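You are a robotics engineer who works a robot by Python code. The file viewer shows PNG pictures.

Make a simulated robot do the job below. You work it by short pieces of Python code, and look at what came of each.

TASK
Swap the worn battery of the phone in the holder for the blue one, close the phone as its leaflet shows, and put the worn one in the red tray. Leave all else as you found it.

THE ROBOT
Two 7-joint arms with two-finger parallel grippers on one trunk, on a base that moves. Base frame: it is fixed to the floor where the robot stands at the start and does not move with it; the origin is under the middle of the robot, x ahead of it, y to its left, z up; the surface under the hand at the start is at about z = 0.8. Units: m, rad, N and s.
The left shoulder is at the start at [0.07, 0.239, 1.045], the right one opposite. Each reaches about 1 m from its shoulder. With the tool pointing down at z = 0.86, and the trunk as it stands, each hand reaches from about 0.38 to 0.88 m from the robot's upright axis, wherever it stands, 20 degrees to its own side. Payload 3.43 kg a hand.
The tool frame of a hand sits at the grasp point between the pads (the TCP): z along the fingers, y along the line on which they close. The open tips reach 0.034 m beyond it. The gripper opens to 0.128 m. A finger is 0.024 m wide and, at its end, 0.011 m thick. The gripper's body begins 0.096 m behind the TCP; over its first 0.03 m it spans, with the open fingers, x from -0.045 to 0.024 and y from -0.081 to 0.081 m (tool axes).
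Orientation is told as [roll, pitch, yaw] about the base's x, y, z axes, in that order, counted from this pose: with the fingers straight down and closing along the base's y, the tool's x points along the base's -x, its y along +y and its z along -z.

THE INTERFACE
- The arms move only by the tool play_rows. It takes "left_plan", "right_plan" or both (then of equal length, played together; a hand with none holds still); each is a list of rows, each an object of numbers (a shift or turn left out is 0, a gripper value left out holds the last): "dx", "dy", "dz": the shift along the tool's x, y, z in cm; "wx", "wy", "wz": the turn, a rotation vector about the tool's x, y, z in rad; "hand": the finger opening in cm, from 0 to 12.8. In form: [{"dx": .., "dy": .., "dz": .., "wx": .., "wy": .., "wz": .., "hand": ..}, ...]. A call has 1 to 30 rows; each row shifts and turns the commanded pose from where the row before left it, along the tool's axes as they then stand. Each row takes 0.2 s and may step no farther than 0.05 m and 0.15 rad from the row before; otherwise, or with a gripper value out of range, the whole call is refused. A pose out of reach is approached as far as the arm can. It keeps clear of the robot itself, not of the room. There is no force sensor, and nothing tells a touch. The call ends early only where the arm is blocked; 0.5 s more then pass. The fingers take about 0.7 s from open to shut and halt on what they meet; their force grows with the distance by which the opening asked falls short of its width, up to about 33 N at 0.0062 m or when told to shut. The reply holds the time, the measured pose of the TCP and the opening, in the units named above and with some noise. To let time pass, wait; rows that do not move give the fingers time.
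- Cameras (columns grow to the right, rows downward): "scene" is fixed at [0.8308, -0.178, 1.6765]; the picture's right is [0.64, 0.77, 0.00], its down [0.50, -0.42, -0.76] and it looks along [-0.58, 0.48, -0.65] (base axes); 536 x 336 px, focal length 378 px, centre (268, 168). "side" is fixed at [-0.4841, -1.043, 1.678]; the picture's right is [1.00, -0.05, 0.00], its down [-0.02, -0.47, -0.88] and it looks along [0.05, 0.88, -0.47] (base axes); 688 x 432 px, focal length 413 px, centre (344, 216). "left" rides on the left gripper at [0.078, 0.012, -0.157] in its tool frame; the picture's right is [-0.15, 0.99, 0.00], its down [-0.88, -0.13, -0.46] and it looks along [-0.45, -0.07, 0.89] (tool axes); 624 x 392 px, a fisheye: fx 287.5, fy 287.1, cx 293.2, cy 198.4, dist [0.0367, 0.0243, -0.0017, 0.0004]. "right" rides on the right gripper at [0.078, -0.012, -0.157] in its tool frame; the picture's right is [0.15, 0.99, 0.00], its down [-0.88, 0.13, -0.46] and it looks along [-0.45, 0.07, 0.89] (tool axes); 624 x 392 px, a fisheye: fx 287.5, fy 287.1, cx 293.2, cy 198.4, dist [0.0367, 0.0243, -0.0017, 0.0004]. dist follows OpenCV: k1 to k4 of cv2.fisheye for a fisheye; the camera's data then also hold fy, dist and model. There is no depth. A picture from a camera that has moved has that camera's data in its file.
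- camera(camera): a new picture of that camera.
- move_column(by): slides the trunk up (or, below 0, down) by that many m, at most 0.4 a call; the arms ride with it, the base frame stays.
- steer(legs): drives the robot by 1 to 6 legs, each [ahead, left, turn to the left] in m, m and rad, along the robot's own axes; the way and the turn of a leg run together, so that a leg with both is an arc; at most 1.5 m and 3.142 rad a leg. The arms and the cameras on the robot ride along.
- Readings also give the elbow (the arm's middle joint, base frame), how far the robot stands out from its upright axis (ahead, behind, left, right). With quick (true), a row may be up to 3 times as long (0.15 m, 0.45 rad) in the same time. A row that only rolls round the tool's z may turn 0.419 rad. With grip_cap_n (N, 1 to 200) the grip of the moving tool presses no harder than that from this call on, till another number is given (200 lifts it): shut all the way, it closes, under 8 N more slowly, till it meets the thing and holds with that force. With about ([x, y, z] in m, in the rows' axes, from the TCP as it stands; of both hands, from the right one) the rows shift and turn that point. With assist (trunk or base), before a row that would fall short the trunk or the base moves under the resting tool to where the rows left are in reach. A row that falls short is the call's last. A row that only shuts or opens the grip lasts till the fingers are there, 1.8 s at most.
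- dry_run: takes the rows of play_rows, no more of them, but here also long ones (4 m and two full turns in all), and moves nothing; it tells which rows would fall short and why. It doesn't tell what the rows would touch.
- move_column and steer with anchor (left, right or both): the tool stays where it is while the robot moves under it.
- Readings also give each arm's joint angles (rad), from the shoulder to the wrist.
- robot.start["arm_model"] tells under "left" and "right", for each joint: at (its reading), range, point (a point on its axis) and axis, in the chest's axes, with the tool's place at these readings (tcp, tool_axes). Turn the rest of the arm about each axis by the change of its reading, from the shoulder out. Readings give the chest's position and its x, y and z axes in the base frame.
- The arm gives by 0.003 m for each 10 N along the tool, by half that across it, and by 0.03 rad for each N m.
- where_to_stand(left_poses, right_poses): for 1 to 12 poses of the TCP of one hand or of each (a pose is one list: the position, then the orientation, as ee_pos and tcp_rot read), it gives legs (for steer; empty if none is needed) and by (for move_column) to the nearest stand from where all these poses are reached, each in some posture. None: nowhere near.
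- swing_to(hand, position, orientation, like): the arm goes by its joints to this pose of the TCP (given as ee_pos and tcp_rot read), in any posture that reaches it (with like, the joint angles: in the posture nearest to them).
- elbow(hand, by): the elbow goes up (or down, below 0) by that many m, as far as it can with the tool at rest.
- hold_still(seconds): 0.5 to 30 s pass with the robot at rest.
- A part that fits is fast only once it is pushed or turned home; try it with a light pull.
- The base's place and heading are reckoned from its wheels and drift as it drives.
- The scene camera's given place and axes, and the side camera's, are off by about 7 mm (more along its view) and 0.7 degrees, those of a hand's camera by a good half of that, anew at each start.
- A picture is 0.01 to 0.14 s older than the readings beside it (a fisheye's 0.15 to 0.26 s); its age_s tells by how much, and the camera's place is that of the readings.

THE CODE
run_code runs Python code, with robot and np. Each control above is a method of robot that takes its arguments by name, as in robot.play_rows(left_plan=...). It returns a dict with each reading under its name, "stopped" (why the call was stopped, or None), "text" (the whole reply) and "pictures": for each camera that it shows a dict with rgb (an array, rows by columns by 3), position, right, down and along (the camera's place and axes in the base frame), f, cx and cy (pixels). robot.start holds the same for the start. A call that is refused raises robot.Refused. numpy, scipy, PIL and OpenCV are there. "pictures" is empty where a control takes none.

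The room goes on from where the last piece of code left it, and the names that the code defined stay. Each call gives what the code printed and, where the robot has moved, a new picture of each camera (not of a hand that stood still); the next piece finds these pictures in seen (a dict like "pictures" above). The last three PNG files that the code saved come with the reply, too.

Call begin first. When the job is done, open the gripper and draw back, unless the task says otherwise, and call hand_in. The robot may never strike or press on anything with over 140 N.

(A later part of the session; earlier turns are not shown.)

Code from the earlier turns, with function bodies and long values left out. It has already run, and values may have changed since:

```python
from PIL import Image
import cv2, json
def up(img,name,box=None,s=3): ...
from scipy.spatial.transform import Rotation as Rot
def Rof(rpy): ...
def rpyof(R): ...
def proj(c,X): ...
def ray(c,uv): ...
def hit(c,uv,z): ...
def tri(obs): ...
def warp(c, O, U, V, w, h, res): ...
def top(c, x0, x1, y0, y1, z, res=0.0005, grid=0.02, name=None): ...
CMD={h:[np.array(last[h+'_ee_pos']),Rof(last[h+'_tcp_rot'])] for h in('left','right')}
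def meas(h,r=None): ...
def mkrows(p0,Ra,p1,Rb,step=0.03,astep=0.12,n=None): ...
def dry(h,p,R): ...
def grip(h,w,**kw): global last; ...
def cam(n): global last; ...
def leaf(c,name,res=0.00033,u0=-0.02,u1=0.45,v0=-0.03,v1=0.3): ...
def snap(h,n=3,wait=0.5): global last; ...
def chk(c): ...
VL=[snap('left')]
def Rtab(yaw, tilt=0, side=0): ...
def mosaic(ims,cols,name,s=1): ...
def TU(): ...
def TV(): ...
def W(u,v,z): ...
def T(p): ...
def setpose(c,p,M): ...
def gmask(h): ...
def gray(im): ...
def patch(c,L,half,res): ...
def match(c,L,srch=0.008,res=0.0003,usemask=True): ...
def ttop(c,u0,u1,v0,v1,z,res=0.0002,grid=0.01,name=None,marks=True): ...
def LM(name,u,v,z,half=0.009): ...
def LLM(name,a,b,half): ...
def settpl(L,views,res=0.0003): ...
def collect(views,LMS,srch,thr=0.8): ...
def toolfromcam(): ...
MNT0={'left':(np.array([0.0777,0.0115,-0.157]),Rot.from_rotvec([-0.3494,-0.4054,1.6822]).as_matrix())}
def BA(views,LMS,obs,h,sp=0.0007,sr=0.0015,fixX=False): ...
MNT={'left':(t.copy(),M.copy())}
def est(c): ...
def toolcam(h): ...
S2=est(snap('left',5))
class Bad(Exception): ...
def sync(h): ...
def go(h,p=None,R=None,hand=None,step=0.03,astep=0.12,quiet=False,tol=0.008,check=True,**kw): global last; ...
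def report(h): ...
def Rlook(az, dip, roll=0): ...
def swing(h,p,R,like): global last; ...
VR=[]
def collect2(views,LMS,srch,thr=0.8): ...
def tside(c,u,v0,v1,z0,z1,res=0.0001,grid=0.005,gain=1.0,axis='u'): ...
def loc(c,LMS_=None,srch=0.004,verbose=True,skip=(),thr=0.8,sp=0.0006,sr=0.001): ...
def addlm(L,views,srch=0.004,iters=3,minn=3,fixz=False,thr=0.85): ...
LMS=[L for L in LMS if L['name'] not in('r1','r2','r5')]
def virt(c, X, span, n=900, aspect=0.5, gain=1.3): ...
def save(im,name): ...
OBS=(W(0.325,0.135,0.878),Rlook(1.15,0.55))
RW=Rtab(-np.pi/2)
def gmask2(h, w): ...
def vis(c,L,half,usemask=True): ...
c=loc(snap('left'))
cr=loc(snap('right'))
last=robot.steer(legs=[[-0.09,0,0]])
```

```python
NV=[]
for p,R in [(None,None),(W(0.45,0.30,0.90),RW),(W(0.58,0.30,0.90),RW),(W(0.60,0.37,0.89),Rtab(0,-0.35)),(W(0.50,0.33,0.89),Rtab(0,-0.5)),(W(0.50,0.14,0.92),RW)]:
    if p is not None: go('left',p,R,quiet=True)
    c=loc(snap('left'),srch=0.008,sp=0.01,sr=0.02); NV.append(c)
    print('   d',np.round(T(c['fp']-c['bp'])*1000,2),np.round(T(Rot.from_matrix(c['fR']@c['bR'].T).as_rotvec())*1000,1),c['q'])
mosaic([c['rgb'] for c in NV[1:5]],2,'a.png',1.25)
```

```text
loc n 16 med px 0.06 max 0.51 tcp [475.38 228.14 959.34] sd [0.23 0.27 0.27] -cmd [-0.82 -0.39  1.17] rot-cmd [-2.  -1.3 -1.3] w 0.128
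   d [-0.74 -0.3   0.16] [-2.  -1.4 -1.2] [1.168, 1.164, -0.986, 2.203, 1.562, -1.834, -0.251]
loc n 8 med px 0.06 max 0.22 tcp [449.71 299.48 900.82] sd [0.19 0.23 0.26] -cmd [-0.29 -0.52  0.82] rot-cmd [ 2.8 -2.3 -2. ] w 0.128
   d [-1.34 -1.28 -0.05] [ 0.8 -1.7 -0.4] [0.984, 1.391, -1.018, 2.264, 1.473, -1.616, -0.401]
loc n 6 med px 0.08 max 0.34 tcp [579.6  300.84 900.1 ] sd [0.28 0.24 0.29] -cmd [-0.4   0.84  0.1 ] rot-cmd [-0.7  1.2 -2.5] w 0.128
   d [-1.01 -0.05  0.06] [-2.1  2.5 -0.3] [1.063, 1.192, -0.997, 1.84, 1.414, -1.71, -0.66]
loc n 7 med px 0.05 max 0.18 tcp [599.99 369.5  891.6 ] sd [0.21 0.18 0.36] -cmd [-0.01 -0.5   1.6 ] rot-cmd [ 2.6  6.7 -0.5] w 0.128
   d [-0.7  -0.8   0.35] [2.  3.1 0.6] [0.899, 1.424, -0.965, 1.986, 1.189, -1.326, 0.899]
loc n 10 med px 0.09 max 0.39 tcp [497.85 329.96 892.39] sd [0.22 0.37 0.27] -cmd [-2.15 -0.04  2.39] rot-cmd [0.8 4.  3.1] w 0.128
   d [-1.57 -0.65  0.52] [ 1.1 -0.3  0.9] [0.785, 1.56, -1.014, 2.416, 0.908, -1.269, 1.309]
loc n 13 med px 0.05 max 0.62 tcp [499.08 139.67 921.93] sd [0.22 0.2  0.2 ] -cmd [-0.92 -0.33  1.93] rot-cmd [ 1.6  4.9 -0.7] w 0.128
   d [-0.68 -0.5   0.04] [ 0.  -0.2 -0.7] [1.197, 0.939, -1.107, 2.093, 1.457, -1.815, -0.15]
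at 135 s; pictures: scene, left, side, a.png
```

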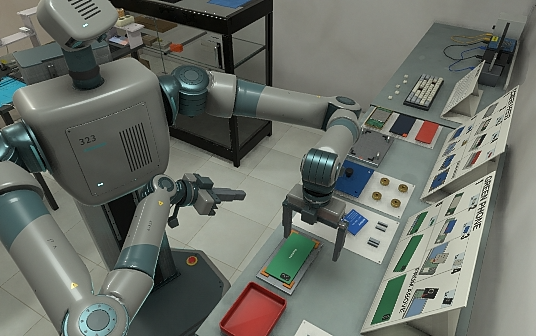

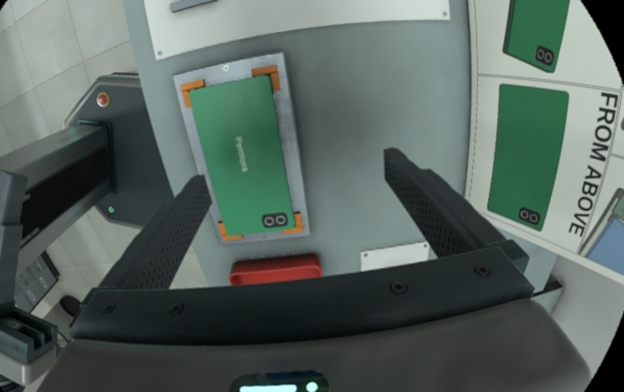

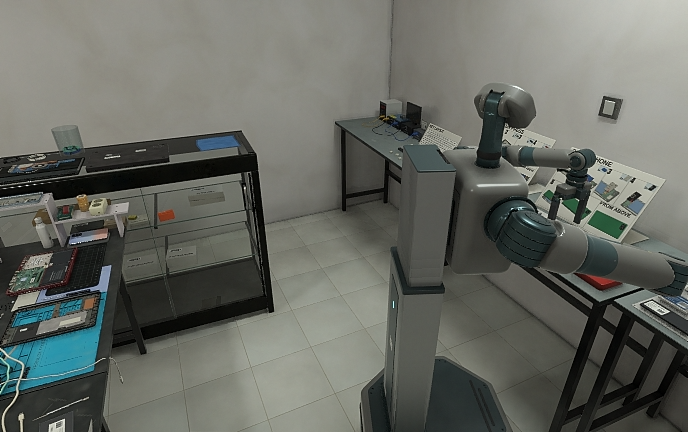

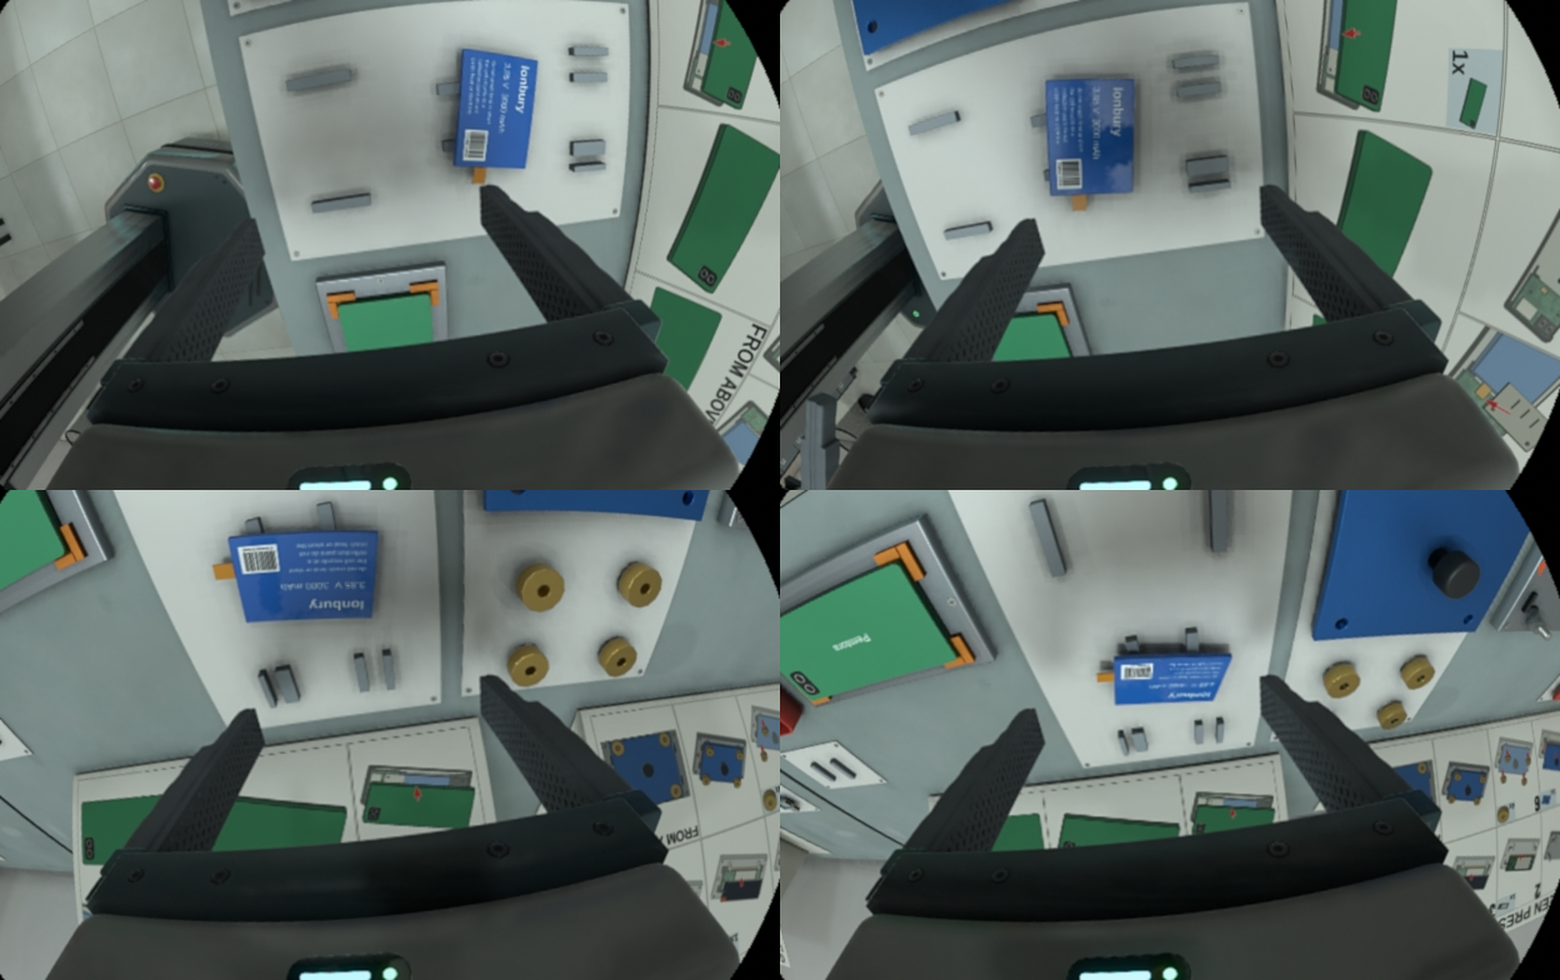

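```python
DOFF=W(-0.0010,-0.0006,0.0001)
def est(c):
    h=c['h'];t0,M0=MNT0[h];t,M=MNT[h]
    Rn=c['nom'][1]@M0.T; pn=c['nom'][0]-Rn@t0
    R=Rot.from_matrix([Rn,c['tR']]).mean().as_matrix(); p=(pn+c['tp'])/2+DOFF
    c['bp'],c['bR']=p,R; c['fp'],c['fR']=p,R; setpose(c,p+R@t,R@M); return c
mosaic([ttop(c,0.60,0.655,0.285,0.405,0.809,0.00016,0.01) for c in (NV[1],NV[2],NV[3],S2,VL[13],VL[2])],2,'a.png')
mosaic([ttop(c,0.395,0.46,0.28,0.40,0.809,0.00016,0.01) for c in (NV[1],NV[2],NV[4],VL[1],VL[13],VL[2])],2,'b.png')
```

```text
at 135 s; pictures: a.png, b.png
```

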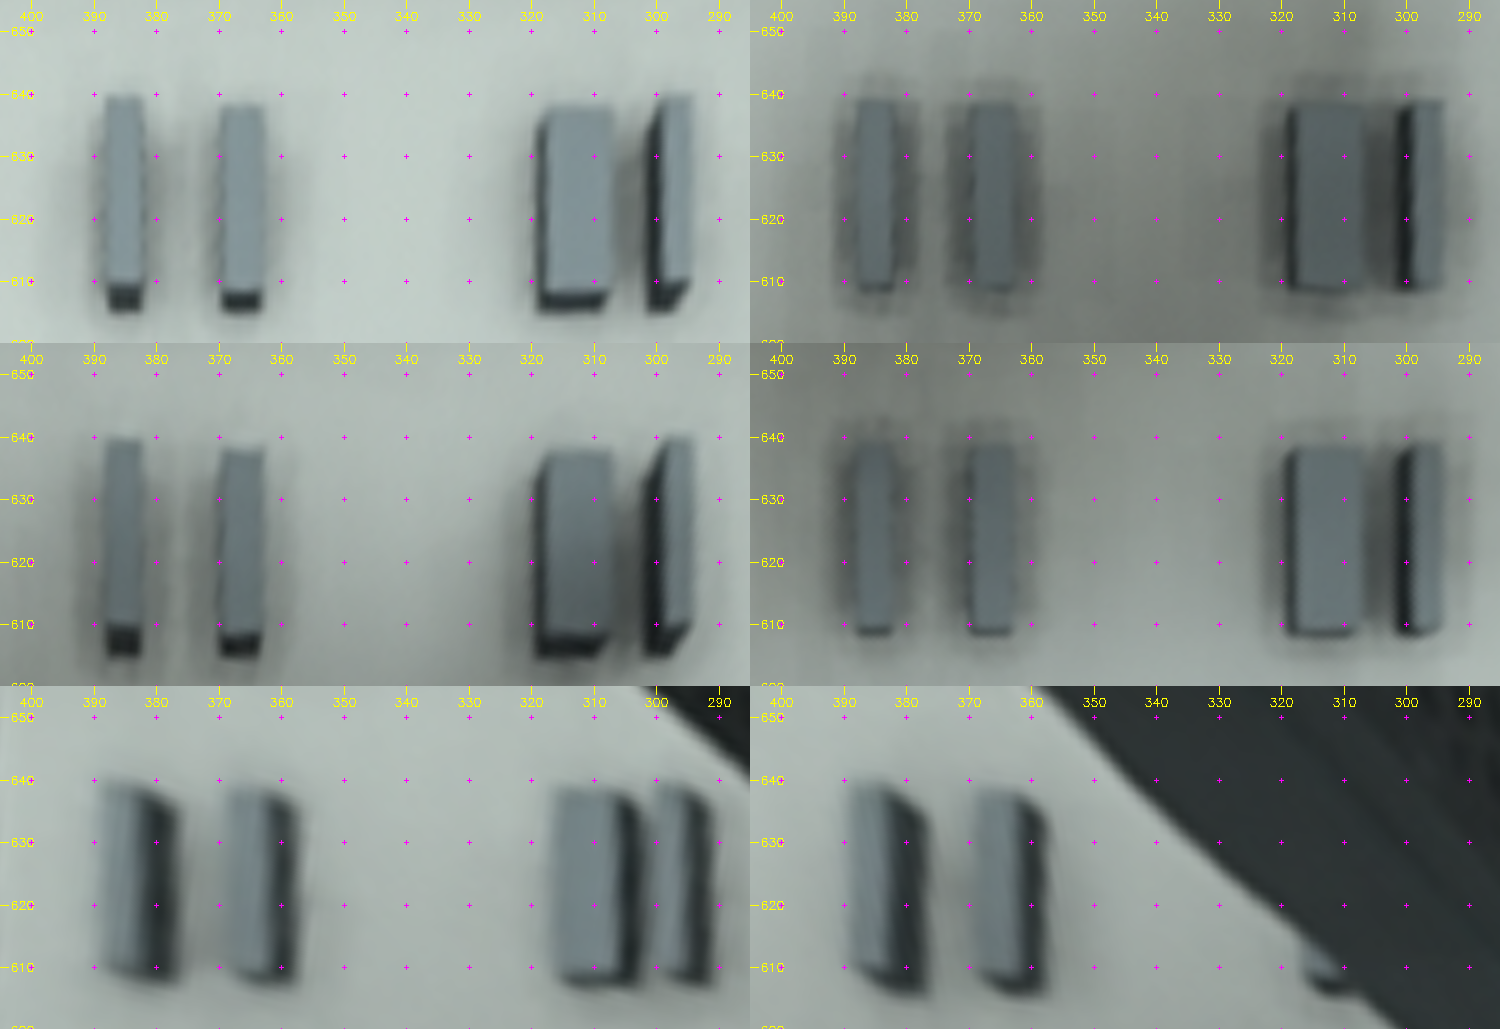

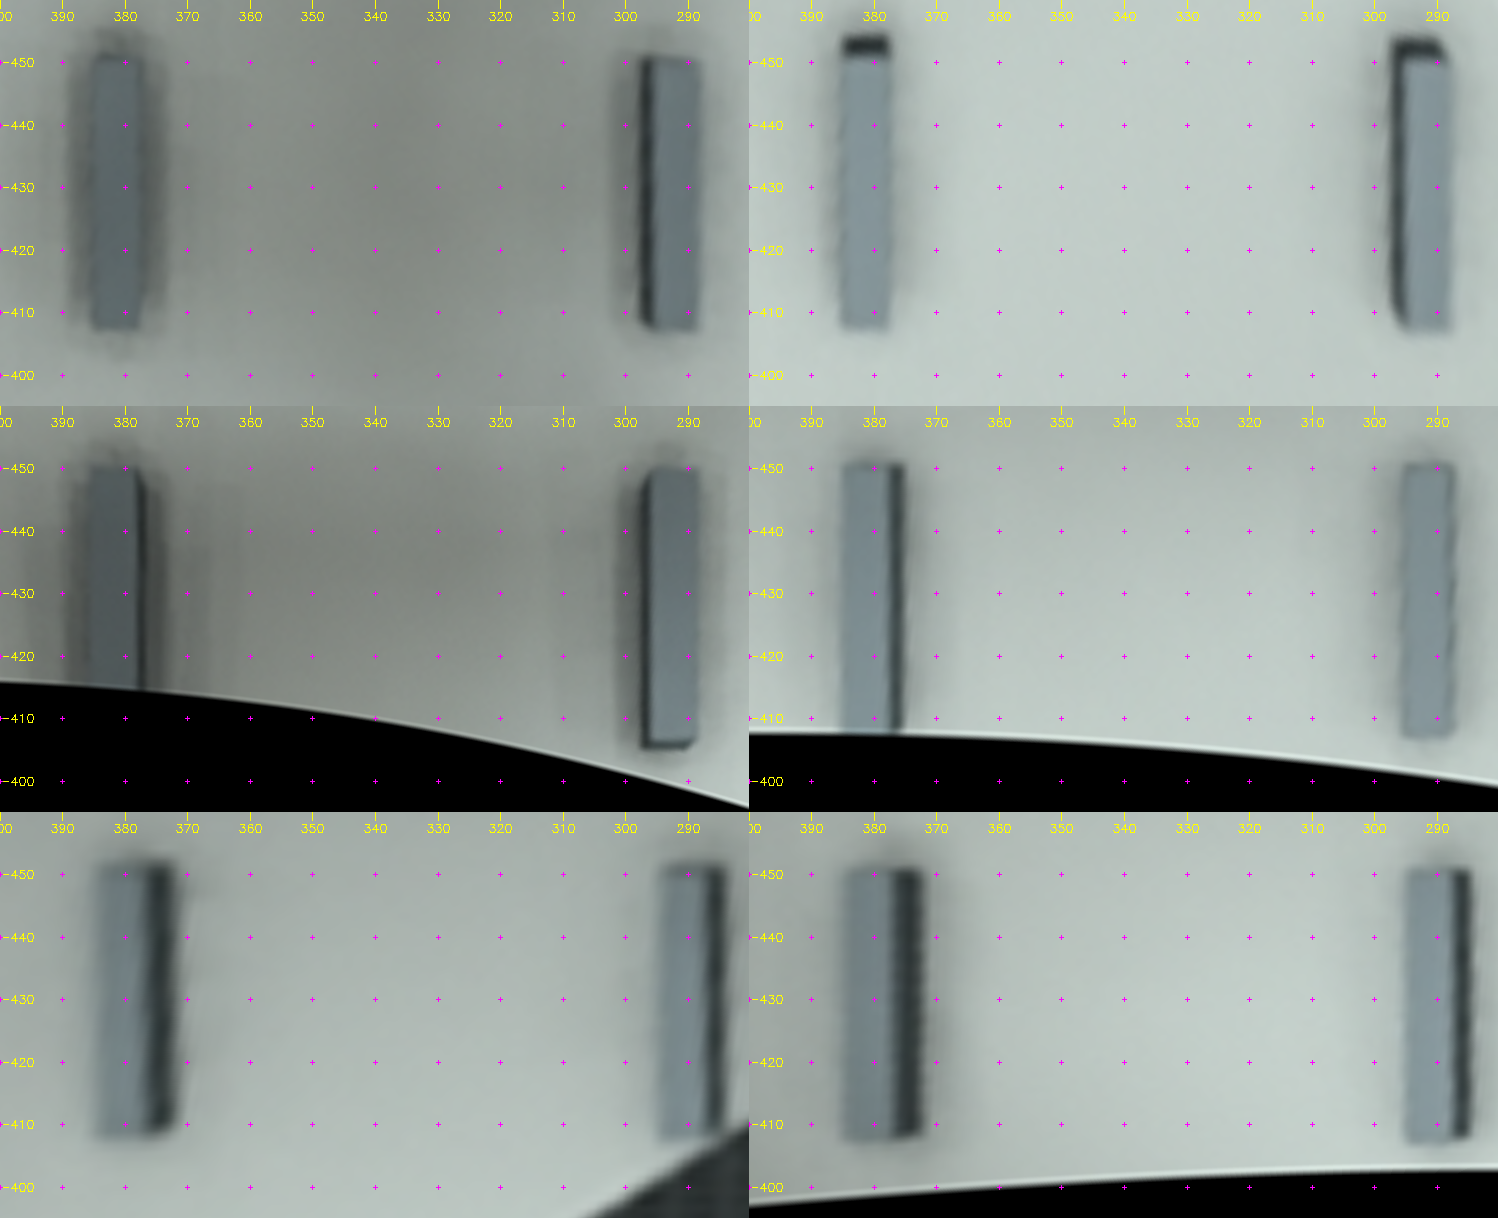

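```python
go('right',*OBS)
go('left',W(0.4495,0.132,0.90),RW,hand=5)
go('left',W(0.4495,0.132,0.857),RW,step=0.015)
def rel(h,du=0,dv=0,dz=0,n=None,**kw):
    p=CMD[h][0]+W(du,dv,dz)/1000
    return go(h,p,quiet=True,check=False,**kw)
for i in range(11):
    c=loc(snap('left',2),skip=('k1','k2'))
    if c['fp'][2]-c['cmd'][0][2]>0.0032: break
    rel('left',dz=-0.7)
go('left',W(0.4495,0.132,0.862),RW)
```

```text
right uvz [325.1 136.6 877.1] err mm [ 0.1  1.6 -0.9] rot err [ 4.  2. -2.] grip 0.0002 q [ 1.29  0.14 -1.85  2.2   0.32 -0.76  1.05] t 136.1
left uvz [450.6 132.  899.6] err mm [ 1.1  0.  -0.4] rot err [2. 3. 2.] grip 0.0504 q [ 1.14  0.94 -1.12  2.24  1.43 -1.8  -0.01] t 137.2
left uvz [450.3 132.1 859. ] err mm [0.8 0.1 2. ] rot err [2. 5. 2.] grip 0.0504 q [ 1.07  0.94 -1.16  2.22  1.34 -1.74 -0.04] t 138.3
loc n 4 med px 0.13 max 0.22 tcp [448.4  131.09 858.84] sd [0.15 0.11 0.22] -cmd [-1.1  -0.91  1.84] rot-cmd [1.3 3.9 0.6] w 0.0504
loc n 4 med px 0.08 max 0.13 tcp [448.68 131.13 857.58] sd [0.14 0.11 0.22] -cmd [-0.82 -0.87  1.28] rot-cmd [2.4 3.8 0.7] w 0.0504
loc n 4 med px 0.06 max 0.15 tcp [448.73 131.09 857.53] sd [0.14 0.12 0.22] -cmd [-0.77 -0.91  1.93] rot-cmd [1.4 3.8 0.7] w 0.0504
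loc n 4 med px 0.08 max 0.22 tcp [448.95 131.12 856.56] sd [0.15 0.11 0.21] -cmd [-0.55 -0.88  1.66] rot-cmd [1.3 3.9 0.8] w 0.0504
loc n 4 med px 0.09 max 0.21 tcp [449.25 131.11 855.33] sd [0.14 0.11 0.22] -cmd [-0.25 -0.89  1.13] rot-cmd [2.1 3.8 1. ] w 0.0504
loc n 4 med px 0.09 max 0.23 tcp [448.12 131.49 855.21] sd [0.15 0.11 0.21] -cmd [-1.38 -0.51  1.71] rot-cmd [1.5 3.7 0.8] w 0.0504
loc n 4 med px 0.10 max 0.26 tcp [448.42 131.57 854.15] sd [0.15 0.11 0.22] -cmd [-1.08 -0.43  1.35] rot-cmd [1.3 3.6 0.9] w 0.0504
loc n 4 med px 0.10 max 0.21 tcp [448.4  131.52 854.19] sd [0.15 0.11 0.22] -cmd [-1.1  -0.48  2.09] rot-cmd [1.3 3.7 0.9] w 0.0504
loc n 4 med px 0.09 max 0.21 tcp [447.88 131.22 853.17] sd [0.13 0.12 0.21] -cmd [-1.62 -0.78  1.77] rot-cmd [1.8 1.  1.7] w 0.0505
loc n 4 med px 0.08 max 0.25 tcp [448.14 130.93 853.39] sd [0.15 0.11 0.22] -cmd [-1.36 -1.07  2.69] rot-cmd [2.4 2.6 1.9] w 0.0502
loc n 4 med px 0.07 max 0.26 tcp [448.25 130.75 853.35] sd [0.13 0.11 0.21] -cmd [-1.25 -1.25  3.35] rot-cmd [2.5 2.8 1.7] w 0.0502
left uvz [450.4 130.  863.5] err mm [ 0.9 -2.   1.5] rot err [2. 3. 2.] grip 0.0502 q [ 1.08  0.94 -1.15  2.22  1.35 -1.75 -0.03] t 148.4
at 148 s; pictures: scene, right, left, side
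```

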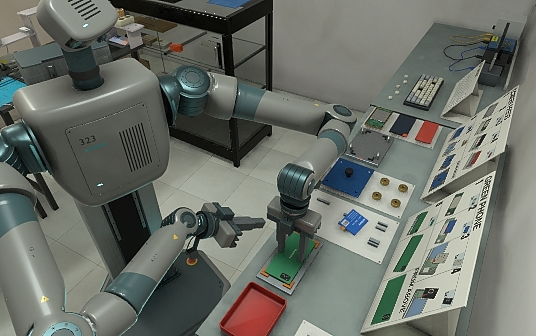

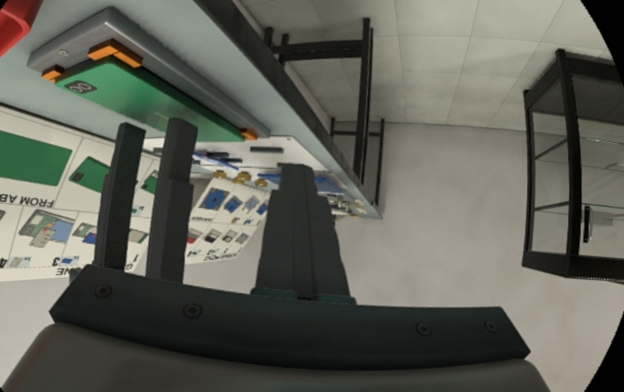

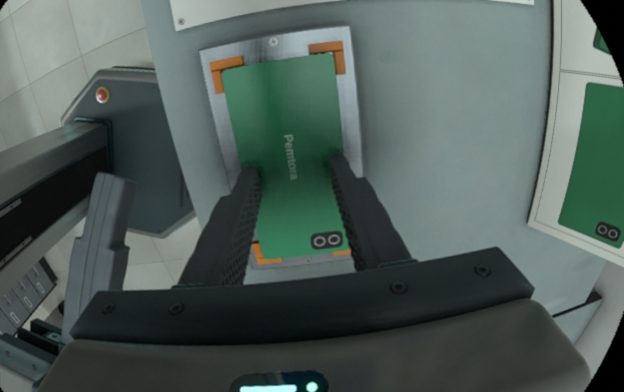

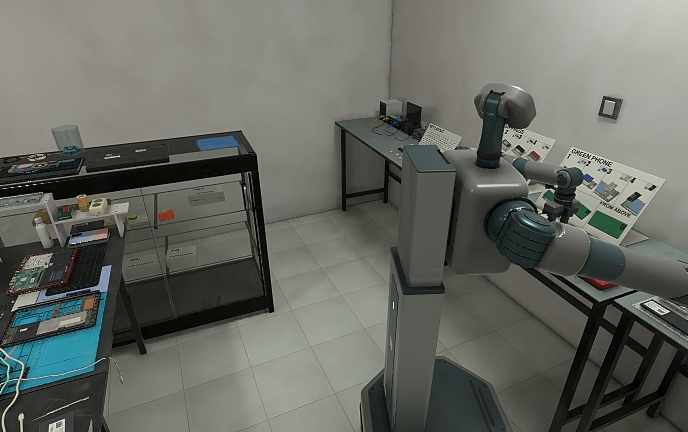

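```python
TIP=0.0342
def retpl(names,c,z=None):
    for L in LMS:
        if L['name'] in names and vis(c,L,L['half']):
            if z is not None: L['X']=L['X'].copy(); L['X'][2]=z
            L['tpl']=gray(patch(c,L,L['half'],0.0003)); L['sg']=0.25
c=loc(snap('left',5),skip=('k1','k2')); retpl(('k1','k2'),c,0.8145); C0=c
ttop(c,0.39,0.505,0.03,0.235,0.819,0.00015,0.01,'b.png')
SKIP=set()
def servo(p,R,tol=0.00035,rtol=0.003,n=5,h='left',axes=(1,1,1),verbose=False):
    # correct the command until the picture-located TCP is at p
    p=np.array(p,float)
    for i in range(n+1):
        c=loc(snap(h,2),skip=SKIP,verbose=verbose)
        e=T(p-c['fp'])*np.array(axes); er=Rot.from_matrix(R@c['fR'].T).as_rotvec()
        if (np.abs(e).max()<tol and np.abs(er).max()<rtol) or i==n: break
        g=1.0 if i==0 else 0.7
        go(h,CMD[h][0]+W(*e)*g,Rot.from_rotvec(er*g*(np.abs(er).max()>rtol*0.6)).as_matrix()@CMD[h][1],quiet=True,check=False)
    print('servo it',i,'tcp',np.round(T(c['fp'])*1000,2),'err',np.round(-e*1000,2),'rot',np.round(-T(er)*1000,1),'n',len(c.get('ob',[])),'w',c['w'])
    return c
def moveto(p,R=None,step=0.02,c=None,hand=None,**kw):
    # move by the difference between the wanted and the last located pose
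    c=c or LASTC; R=c['fR'] if R is None else R
    dp=c['cmd'][0]-c['fp']; dR=c['cmd'][1]@c['fR'].T
    return go('left',np.array(p)+dp,dR@R,step=step,quiet=True,hand=hand,**kw)
grip('left',8.4)
LASTC=servo(W(0.4480,0.1315,0.860),RW)
moveto(W(0.4480,0.1315,0.814+TIP),RW,step=0.004)
LASTC=servo(W(0.4480,0.1315,0.814+TIP),RW)
cr=loc(snap('right')); save(virt(cr,W(0.448,0.131,0.82),0.16,1200),'a.png')
```

```text
loc n 4 med px 0.11 max 0.19 tcp [449.08 129.93 863.73] sd [0.15 0.12 0.23] -cmd [-0.42 -2.07  1.73] rot-cmd [1.  3.7 0.9] w 0.0502
left uvz [449.6 131.7 863.2] err mm [ 0.1 -0.3  1.2] rot err [-0.  5.  2.] grip 0.0841 q [ 1.08  0.94 -1.15  2.22  1.35 -1.75 -0.04] t 149.9
servo it 5 tcp [447.47 131.47 860.12] err [-0.53 -0.03  0.12] rot [3.9 2.4 0.5] n 7 w 0.0841
servo it 3 tcp [447.89 131.32 848.54] err [-0.11 -0.18  0.34] rot [ 1.2 -3.3  0.1] n 7 w 0.0841
loc n 11 med px 0.08 max 0.26 tcp [325.42 135.28 878.18] sd [0.43 0.39 0.3 ] -cmd [0.42 0.28 0.18] rot-cmd [ 4.3  0.8 -1.4] w 0.0002
at 161 s; pictures: scene, left, side, b.png, a.png
```

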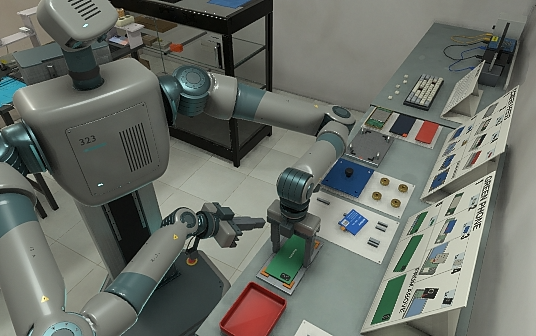

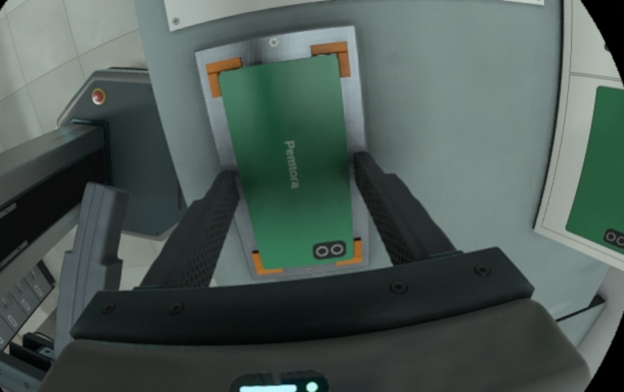

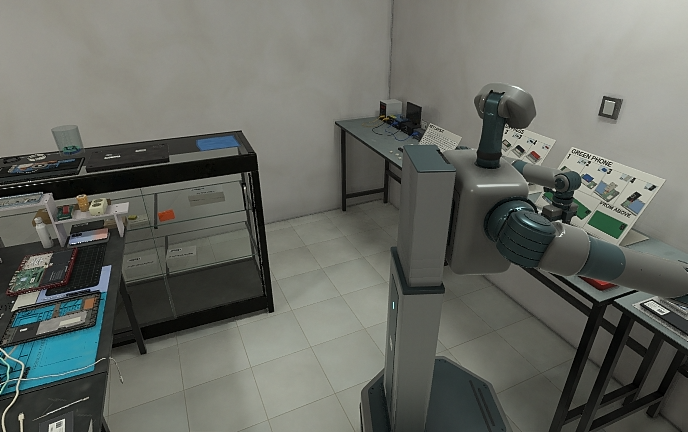

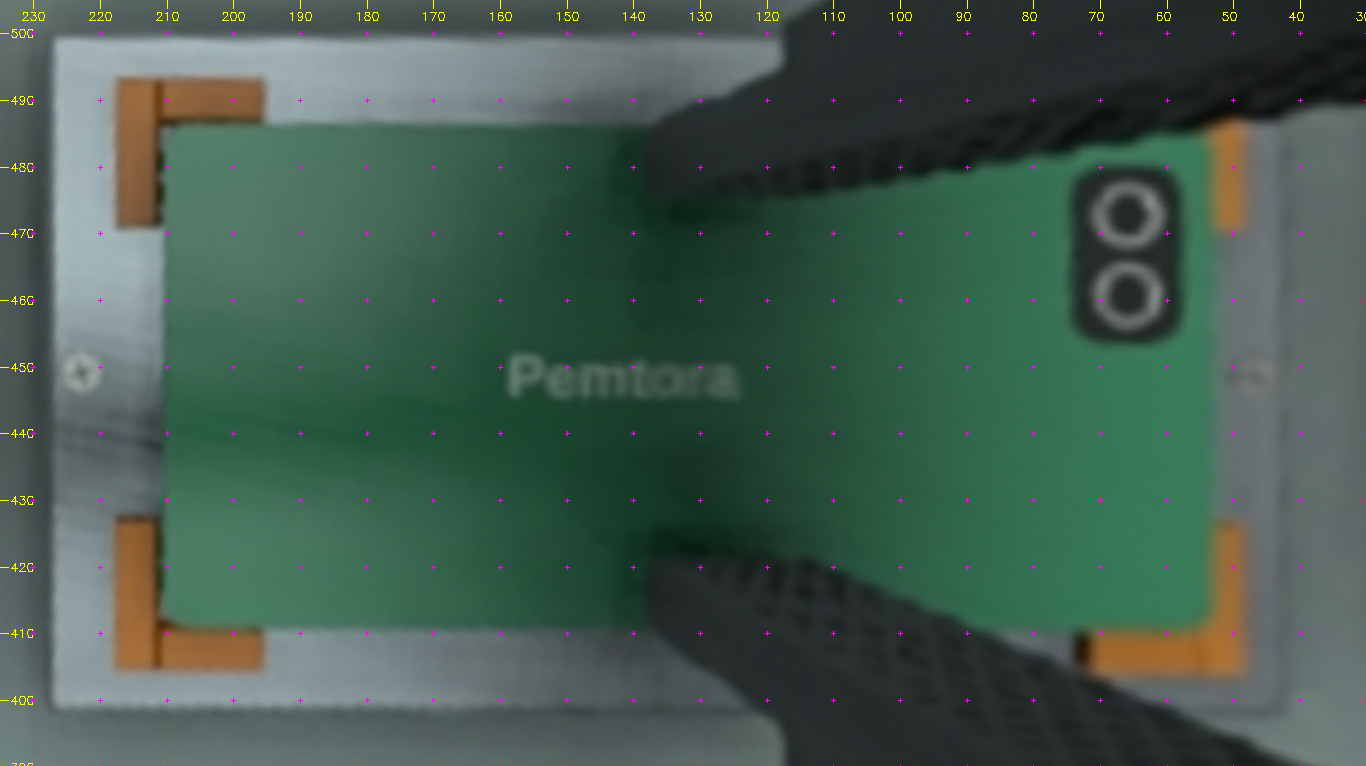

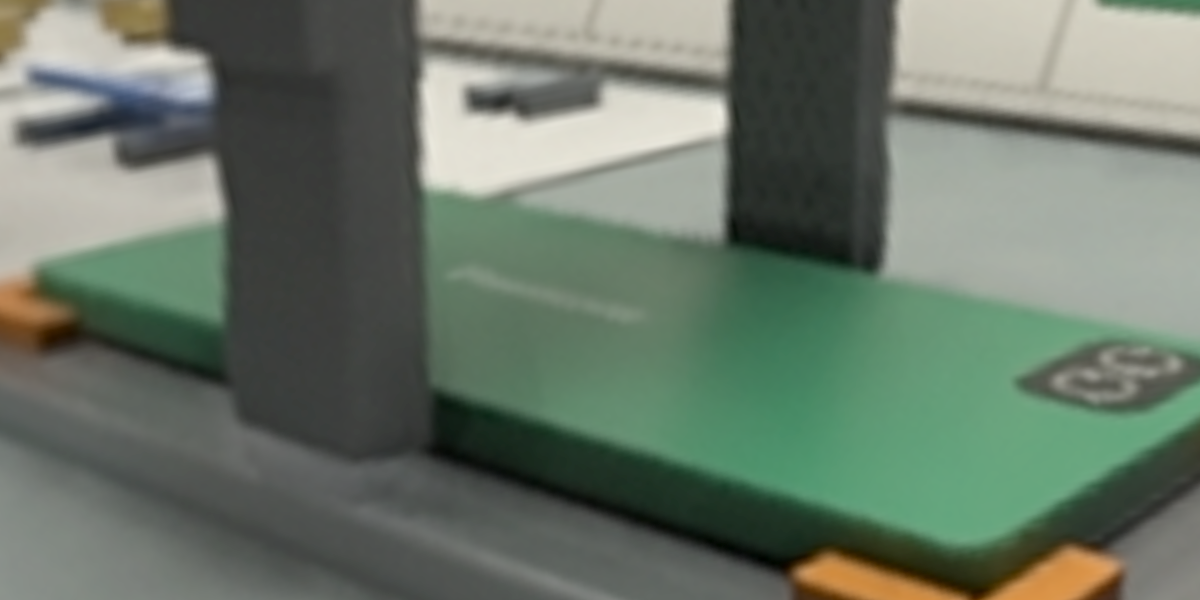

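```python
grip('left',0,grip_cap_n=20)
G_cover=loc(snap('left',4))
SKIP={'txt','pcam'}
ims=[]
for i in range(5):
    rel('left',dz=1.2)
    c=loc(snap('left',2),skip=SKIP)
    cr=snap('right',2,wait=0); 
    if i==0: CR=loc(cr,skip=SKIP,verbose=False)
    cr2=dict(CR);cr2['rgb']=cr['rgb']
    if i in(0,2,4): ims.append(virt(cr2,W(0.44,0.125,0.818),0.17,1200,0.4))
mosaic(ims,1,'a.png')
```

```text
left uvz [449.9 132.1 849.3] err mm [0.7 0.3 2.4] rot err [-4. -1. -1.] grip 0.0752 q [ 1.05  0.94 -1.17  2.22  1.31 -1.72 -0.04] t 162.2
loc n 7 med px 0.05 max 0.33 tcp [448.15 131.35 848.43] sd [0.09 0.09 0.19] -cmd [-1.03 -0.5   1.53] rot-cmd [-1.7 -0.1 -2.3] w 0.0752
loc n 5 med px 0.09 max 0.35 tcp [448.09 131.38 848.34] sd [0.15 0.1  0.25] -cmd [-1.09 -0.47  0.24] rot-cmd [-1.5 -1.1 -2.1] w 0.0752
loc n 5 med px 0.09 max 0.29 tcp [448.08 131.35 848.34] sd [0.14 0.1  0.24] -cmd [-1.09 -0.5  -0.95] rot-cmd [-0.6 -1.4 -2.2] w 0.0752
loc n 5 med px 0.09 max 0.30 tcp [448.08 131.34 848.36] sd [0.14 0.1  0.24] -cmd [-1.1  -0.51 -2.14] rot-cmd [-0.6 -1.4 -2.2] w 0.0752
loc n 5 med px 0.06 max 0.22 tcp [448.41 131.3  853.07] sd [0.14 0.11 0.23] -cmd [-0.76 -0.55  1.37] rot-cmd [-2.5  0.4 -1.8] w 0.0752
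loc n 5 med px 0.05 max 0.22 tcp [447.97 130.85 853.92] sd [0.13 0.11 0.22] -cmd [-1.21 -1.    1.02] rot-cmd [-2.3  0.7 -2. ] w 0.0752
at 168 s; pictures: scene, left, side, a.png
```

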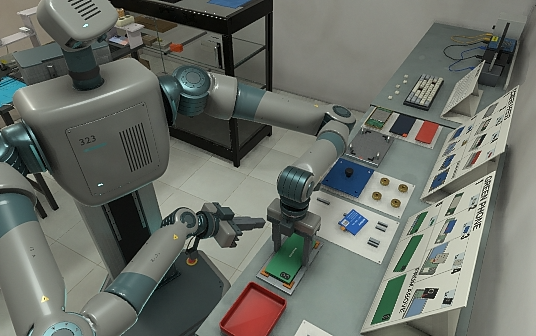

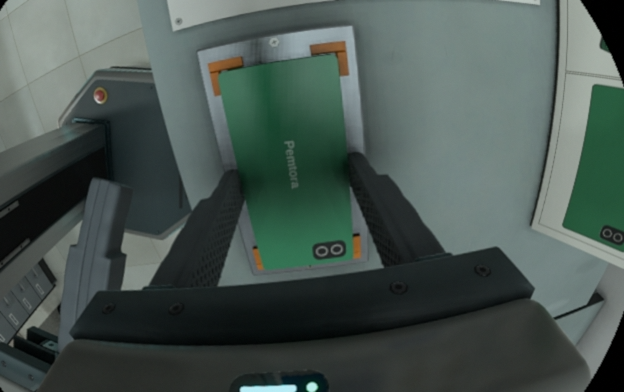

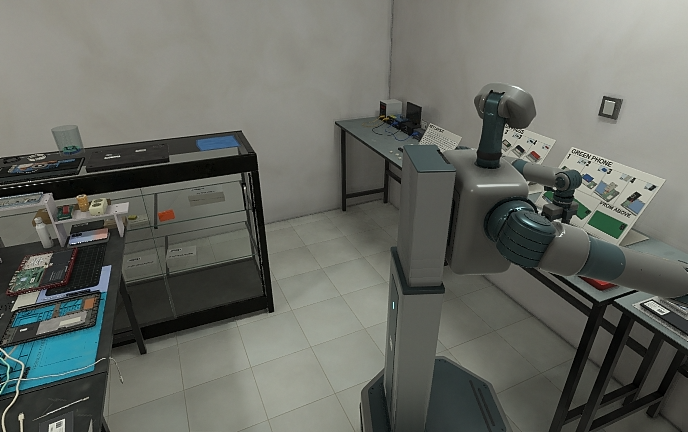

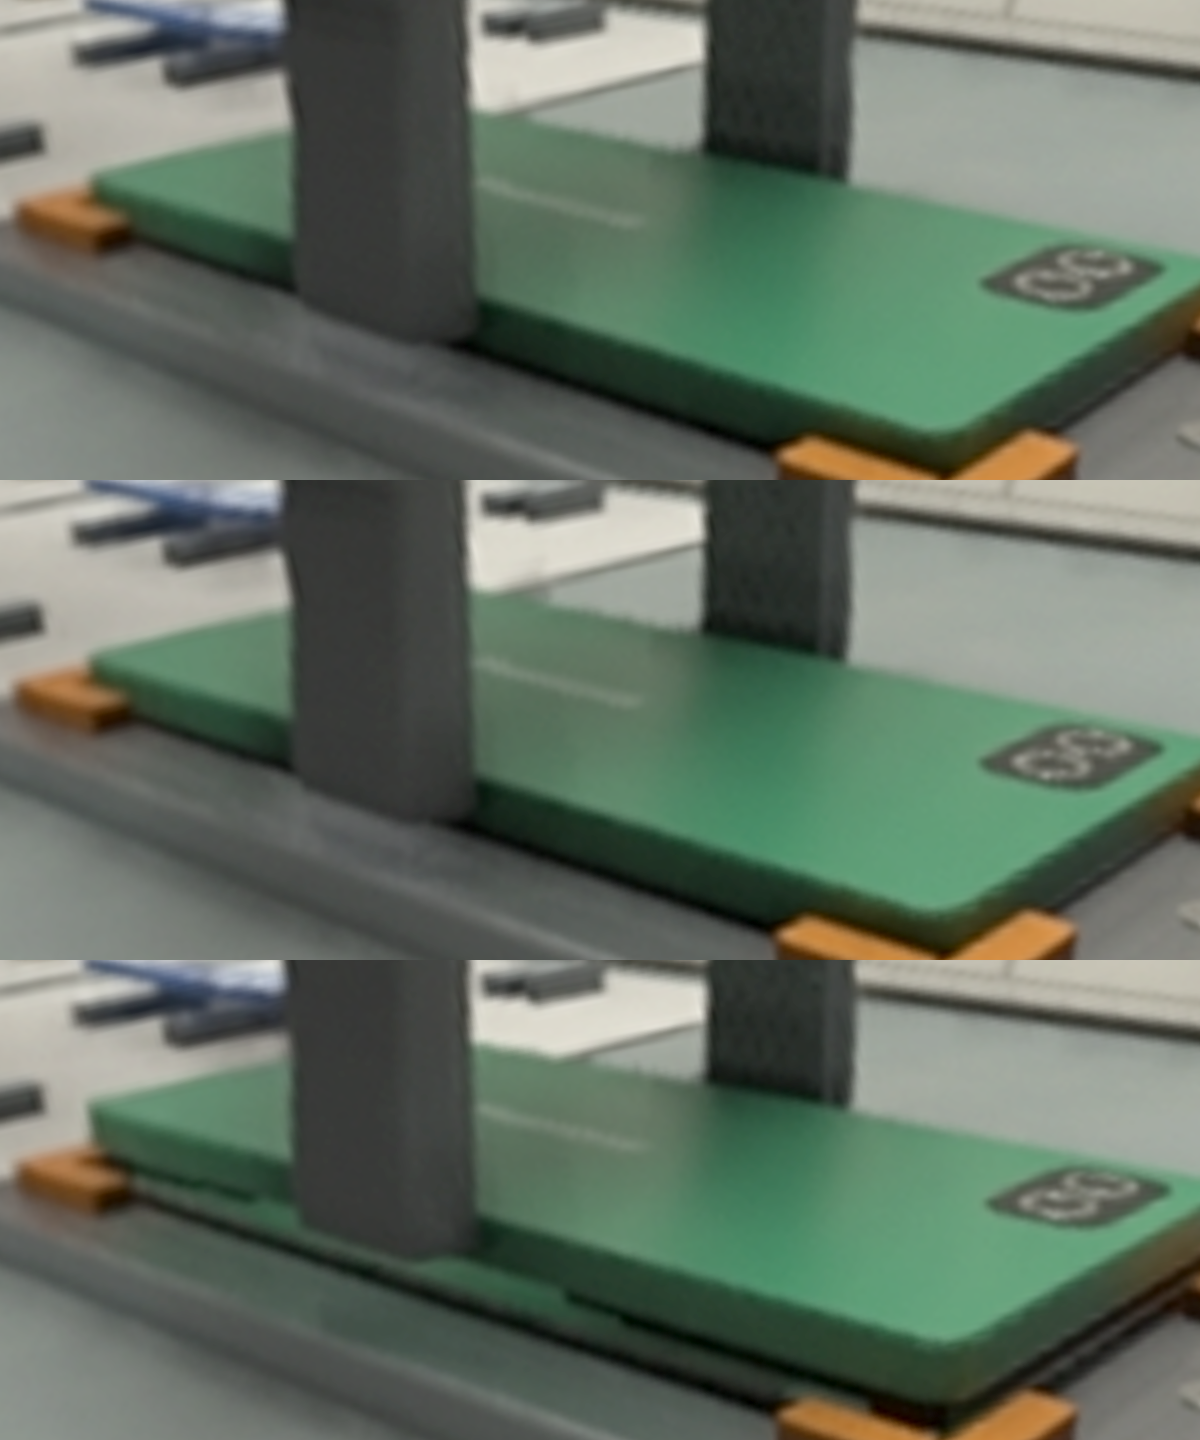

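```python
rel('left',dz=10,step=0.004); rel('left',dz=30,step=0.01)
cr=loc(snap('right',4),skip=SKIP); save(virt(cr,W(0.448,0.13,0.835),0.2,1300,0.6),'a.png')
LASTC=loc(snap('left'),skip=SKIP)
moveto(W(0.4286,0.3366,0.885),RW)
LASTC=loc(snap('left'),skip=SKIP); print(LASTC['ob'])
```

```text
loc n 8 med px 0.11 max 0.36 tcp [325.86 135.35 878.29] sd [0.46 0.44 0.37] -cmd [0.86 0.35 0.29] rot-cmd [ 5.1  1.1 -1.3] w 0.0002
loc n 7 med px 0.06 max 0.29 tcp [449.1  131.69 893.84] sd [0.16 0.13 0.23] -cmd [-0.08 -0.16  0.94] rot-cmd [-3.3  1.2 -1.6] w 0.0
loc n 8 med px 0.07 max 0.27 tcp [428.69 334.62 884.51] sd [0.15 0.15 0.26] -cmd [ 0.01 -2.13  0.46] rot-cmd [ 2.8 -0.1 -0.8] w 0.0
[('A1', array([ 0.03, -0.03])), ('A2', array([0.09, 0.05])), ('A4', array([-0.04,  0.07])), ('C1', array([0.12, 0.03])), ('qr', array([-0.06, -0.09])), ('lc2', array([-0.27, -0.18])), ('g3', array([-0.06, -0.08])), ('g4', array([0.07, 0.17]))]
at 175 s; pictures: scene, left, side, a.png
```

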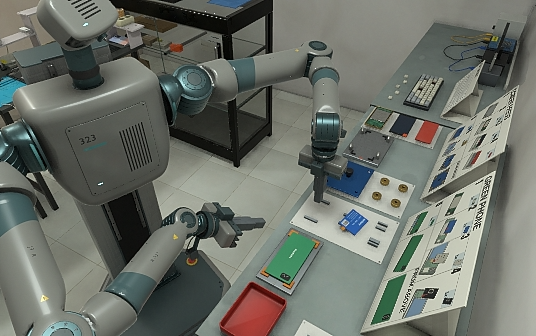

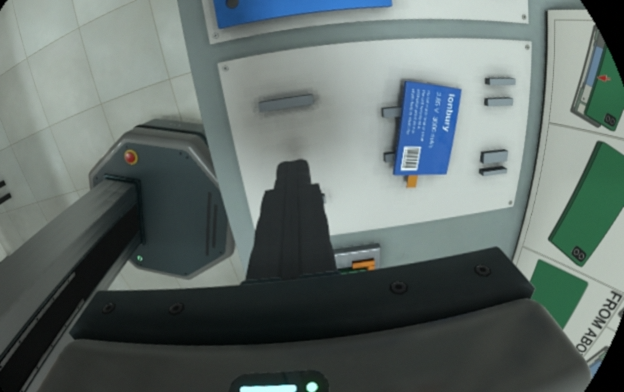

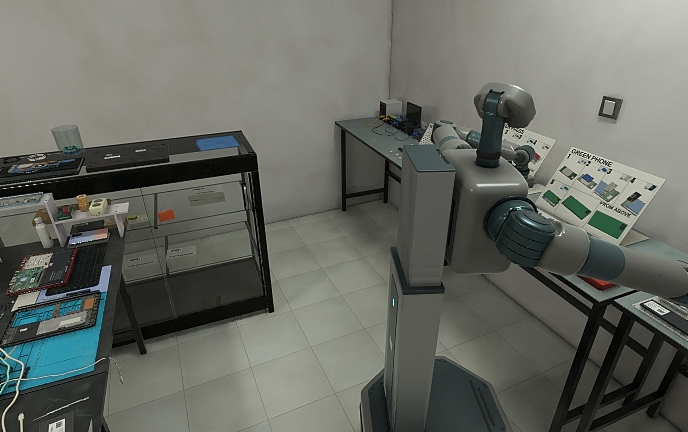

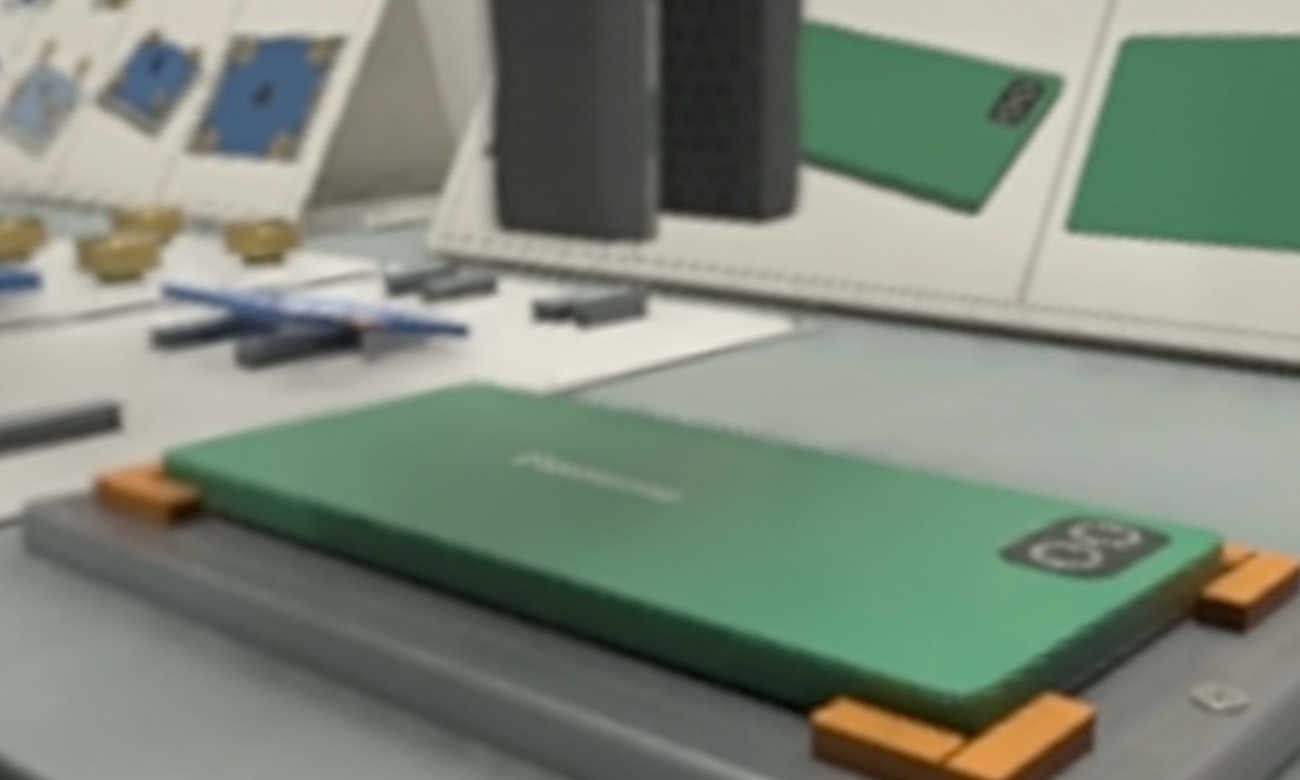

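```python
grip('left',8.4,grip_cap_n=200)
moveto(W(0.4480,0.1315,0.885),RW)
c=loc(snap('left',4),skip=SKIP); LASTC=c
cr=loc(snap('right',4),skip=SKIP)
for L in LMS:
    if L['name'] in('txt','pcam'):
        a=match(c,L,0.006);b=match(cr,L,0.012)
        print(L['name'],np.round(T(L['X'])*1000,2),a,b)
        if a and b: print(np.round(T(tri([(c,a[0]),(cr,b[0])])[0])*1000,2))
mosaic([tside(x,0.4107,0.05,0.21,0.803,0.828,gain=1.8) for x in (VR[-1],cr)],1,'b.png')
ttop(c,0.39,0.505,0.03,0.235,0.819,0.00015,0.01,'a.png');
```

```text
left uvz [430.4 335.6 884.6] err mm [ 1.7 -1.2  0.5] rot err [2. 3. 0.] grip 0.0837 q [ 0.95  1.51 -1.09  2.29  1.45 -1.5  -0.46] t 175.9
loc n 7 med px 0.05 max 0.29 tcp [445.69 129.28 885.64] sd [0.15 0.14 0.22] -cmd [-2.3  -4.36  1.1 ] rot-cmd [ 1.9 -3.8  0.3] w 0.0837
loc n 10 med px 0.11 max 0.34 tcp [325.73 135.27 878.3 ] sd [0.44 0.43 0.36] -cmd [0.73 0.27 0.3 ] rot-cmd [ 4.3  1.1 -1.1] w 0.0002
txt [447.24 142.39 819.08] (array([292.90313875, 144.62814424]), 0.8701609969139099) (array([170.42478073, 119.33309698]), 0.7476500272750854)
[447.23 142.77 818.95]
pcam [465.85  66.51 819.14] (array([325.62628529, 222.06733843]), 0.9603217840194702) (array([81.17237458, 86.99336135]), 0.8468789458274841)
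[465.84  67.   818.97]
at 180 s; pictures: scene, left, side, b.png, a.png
```

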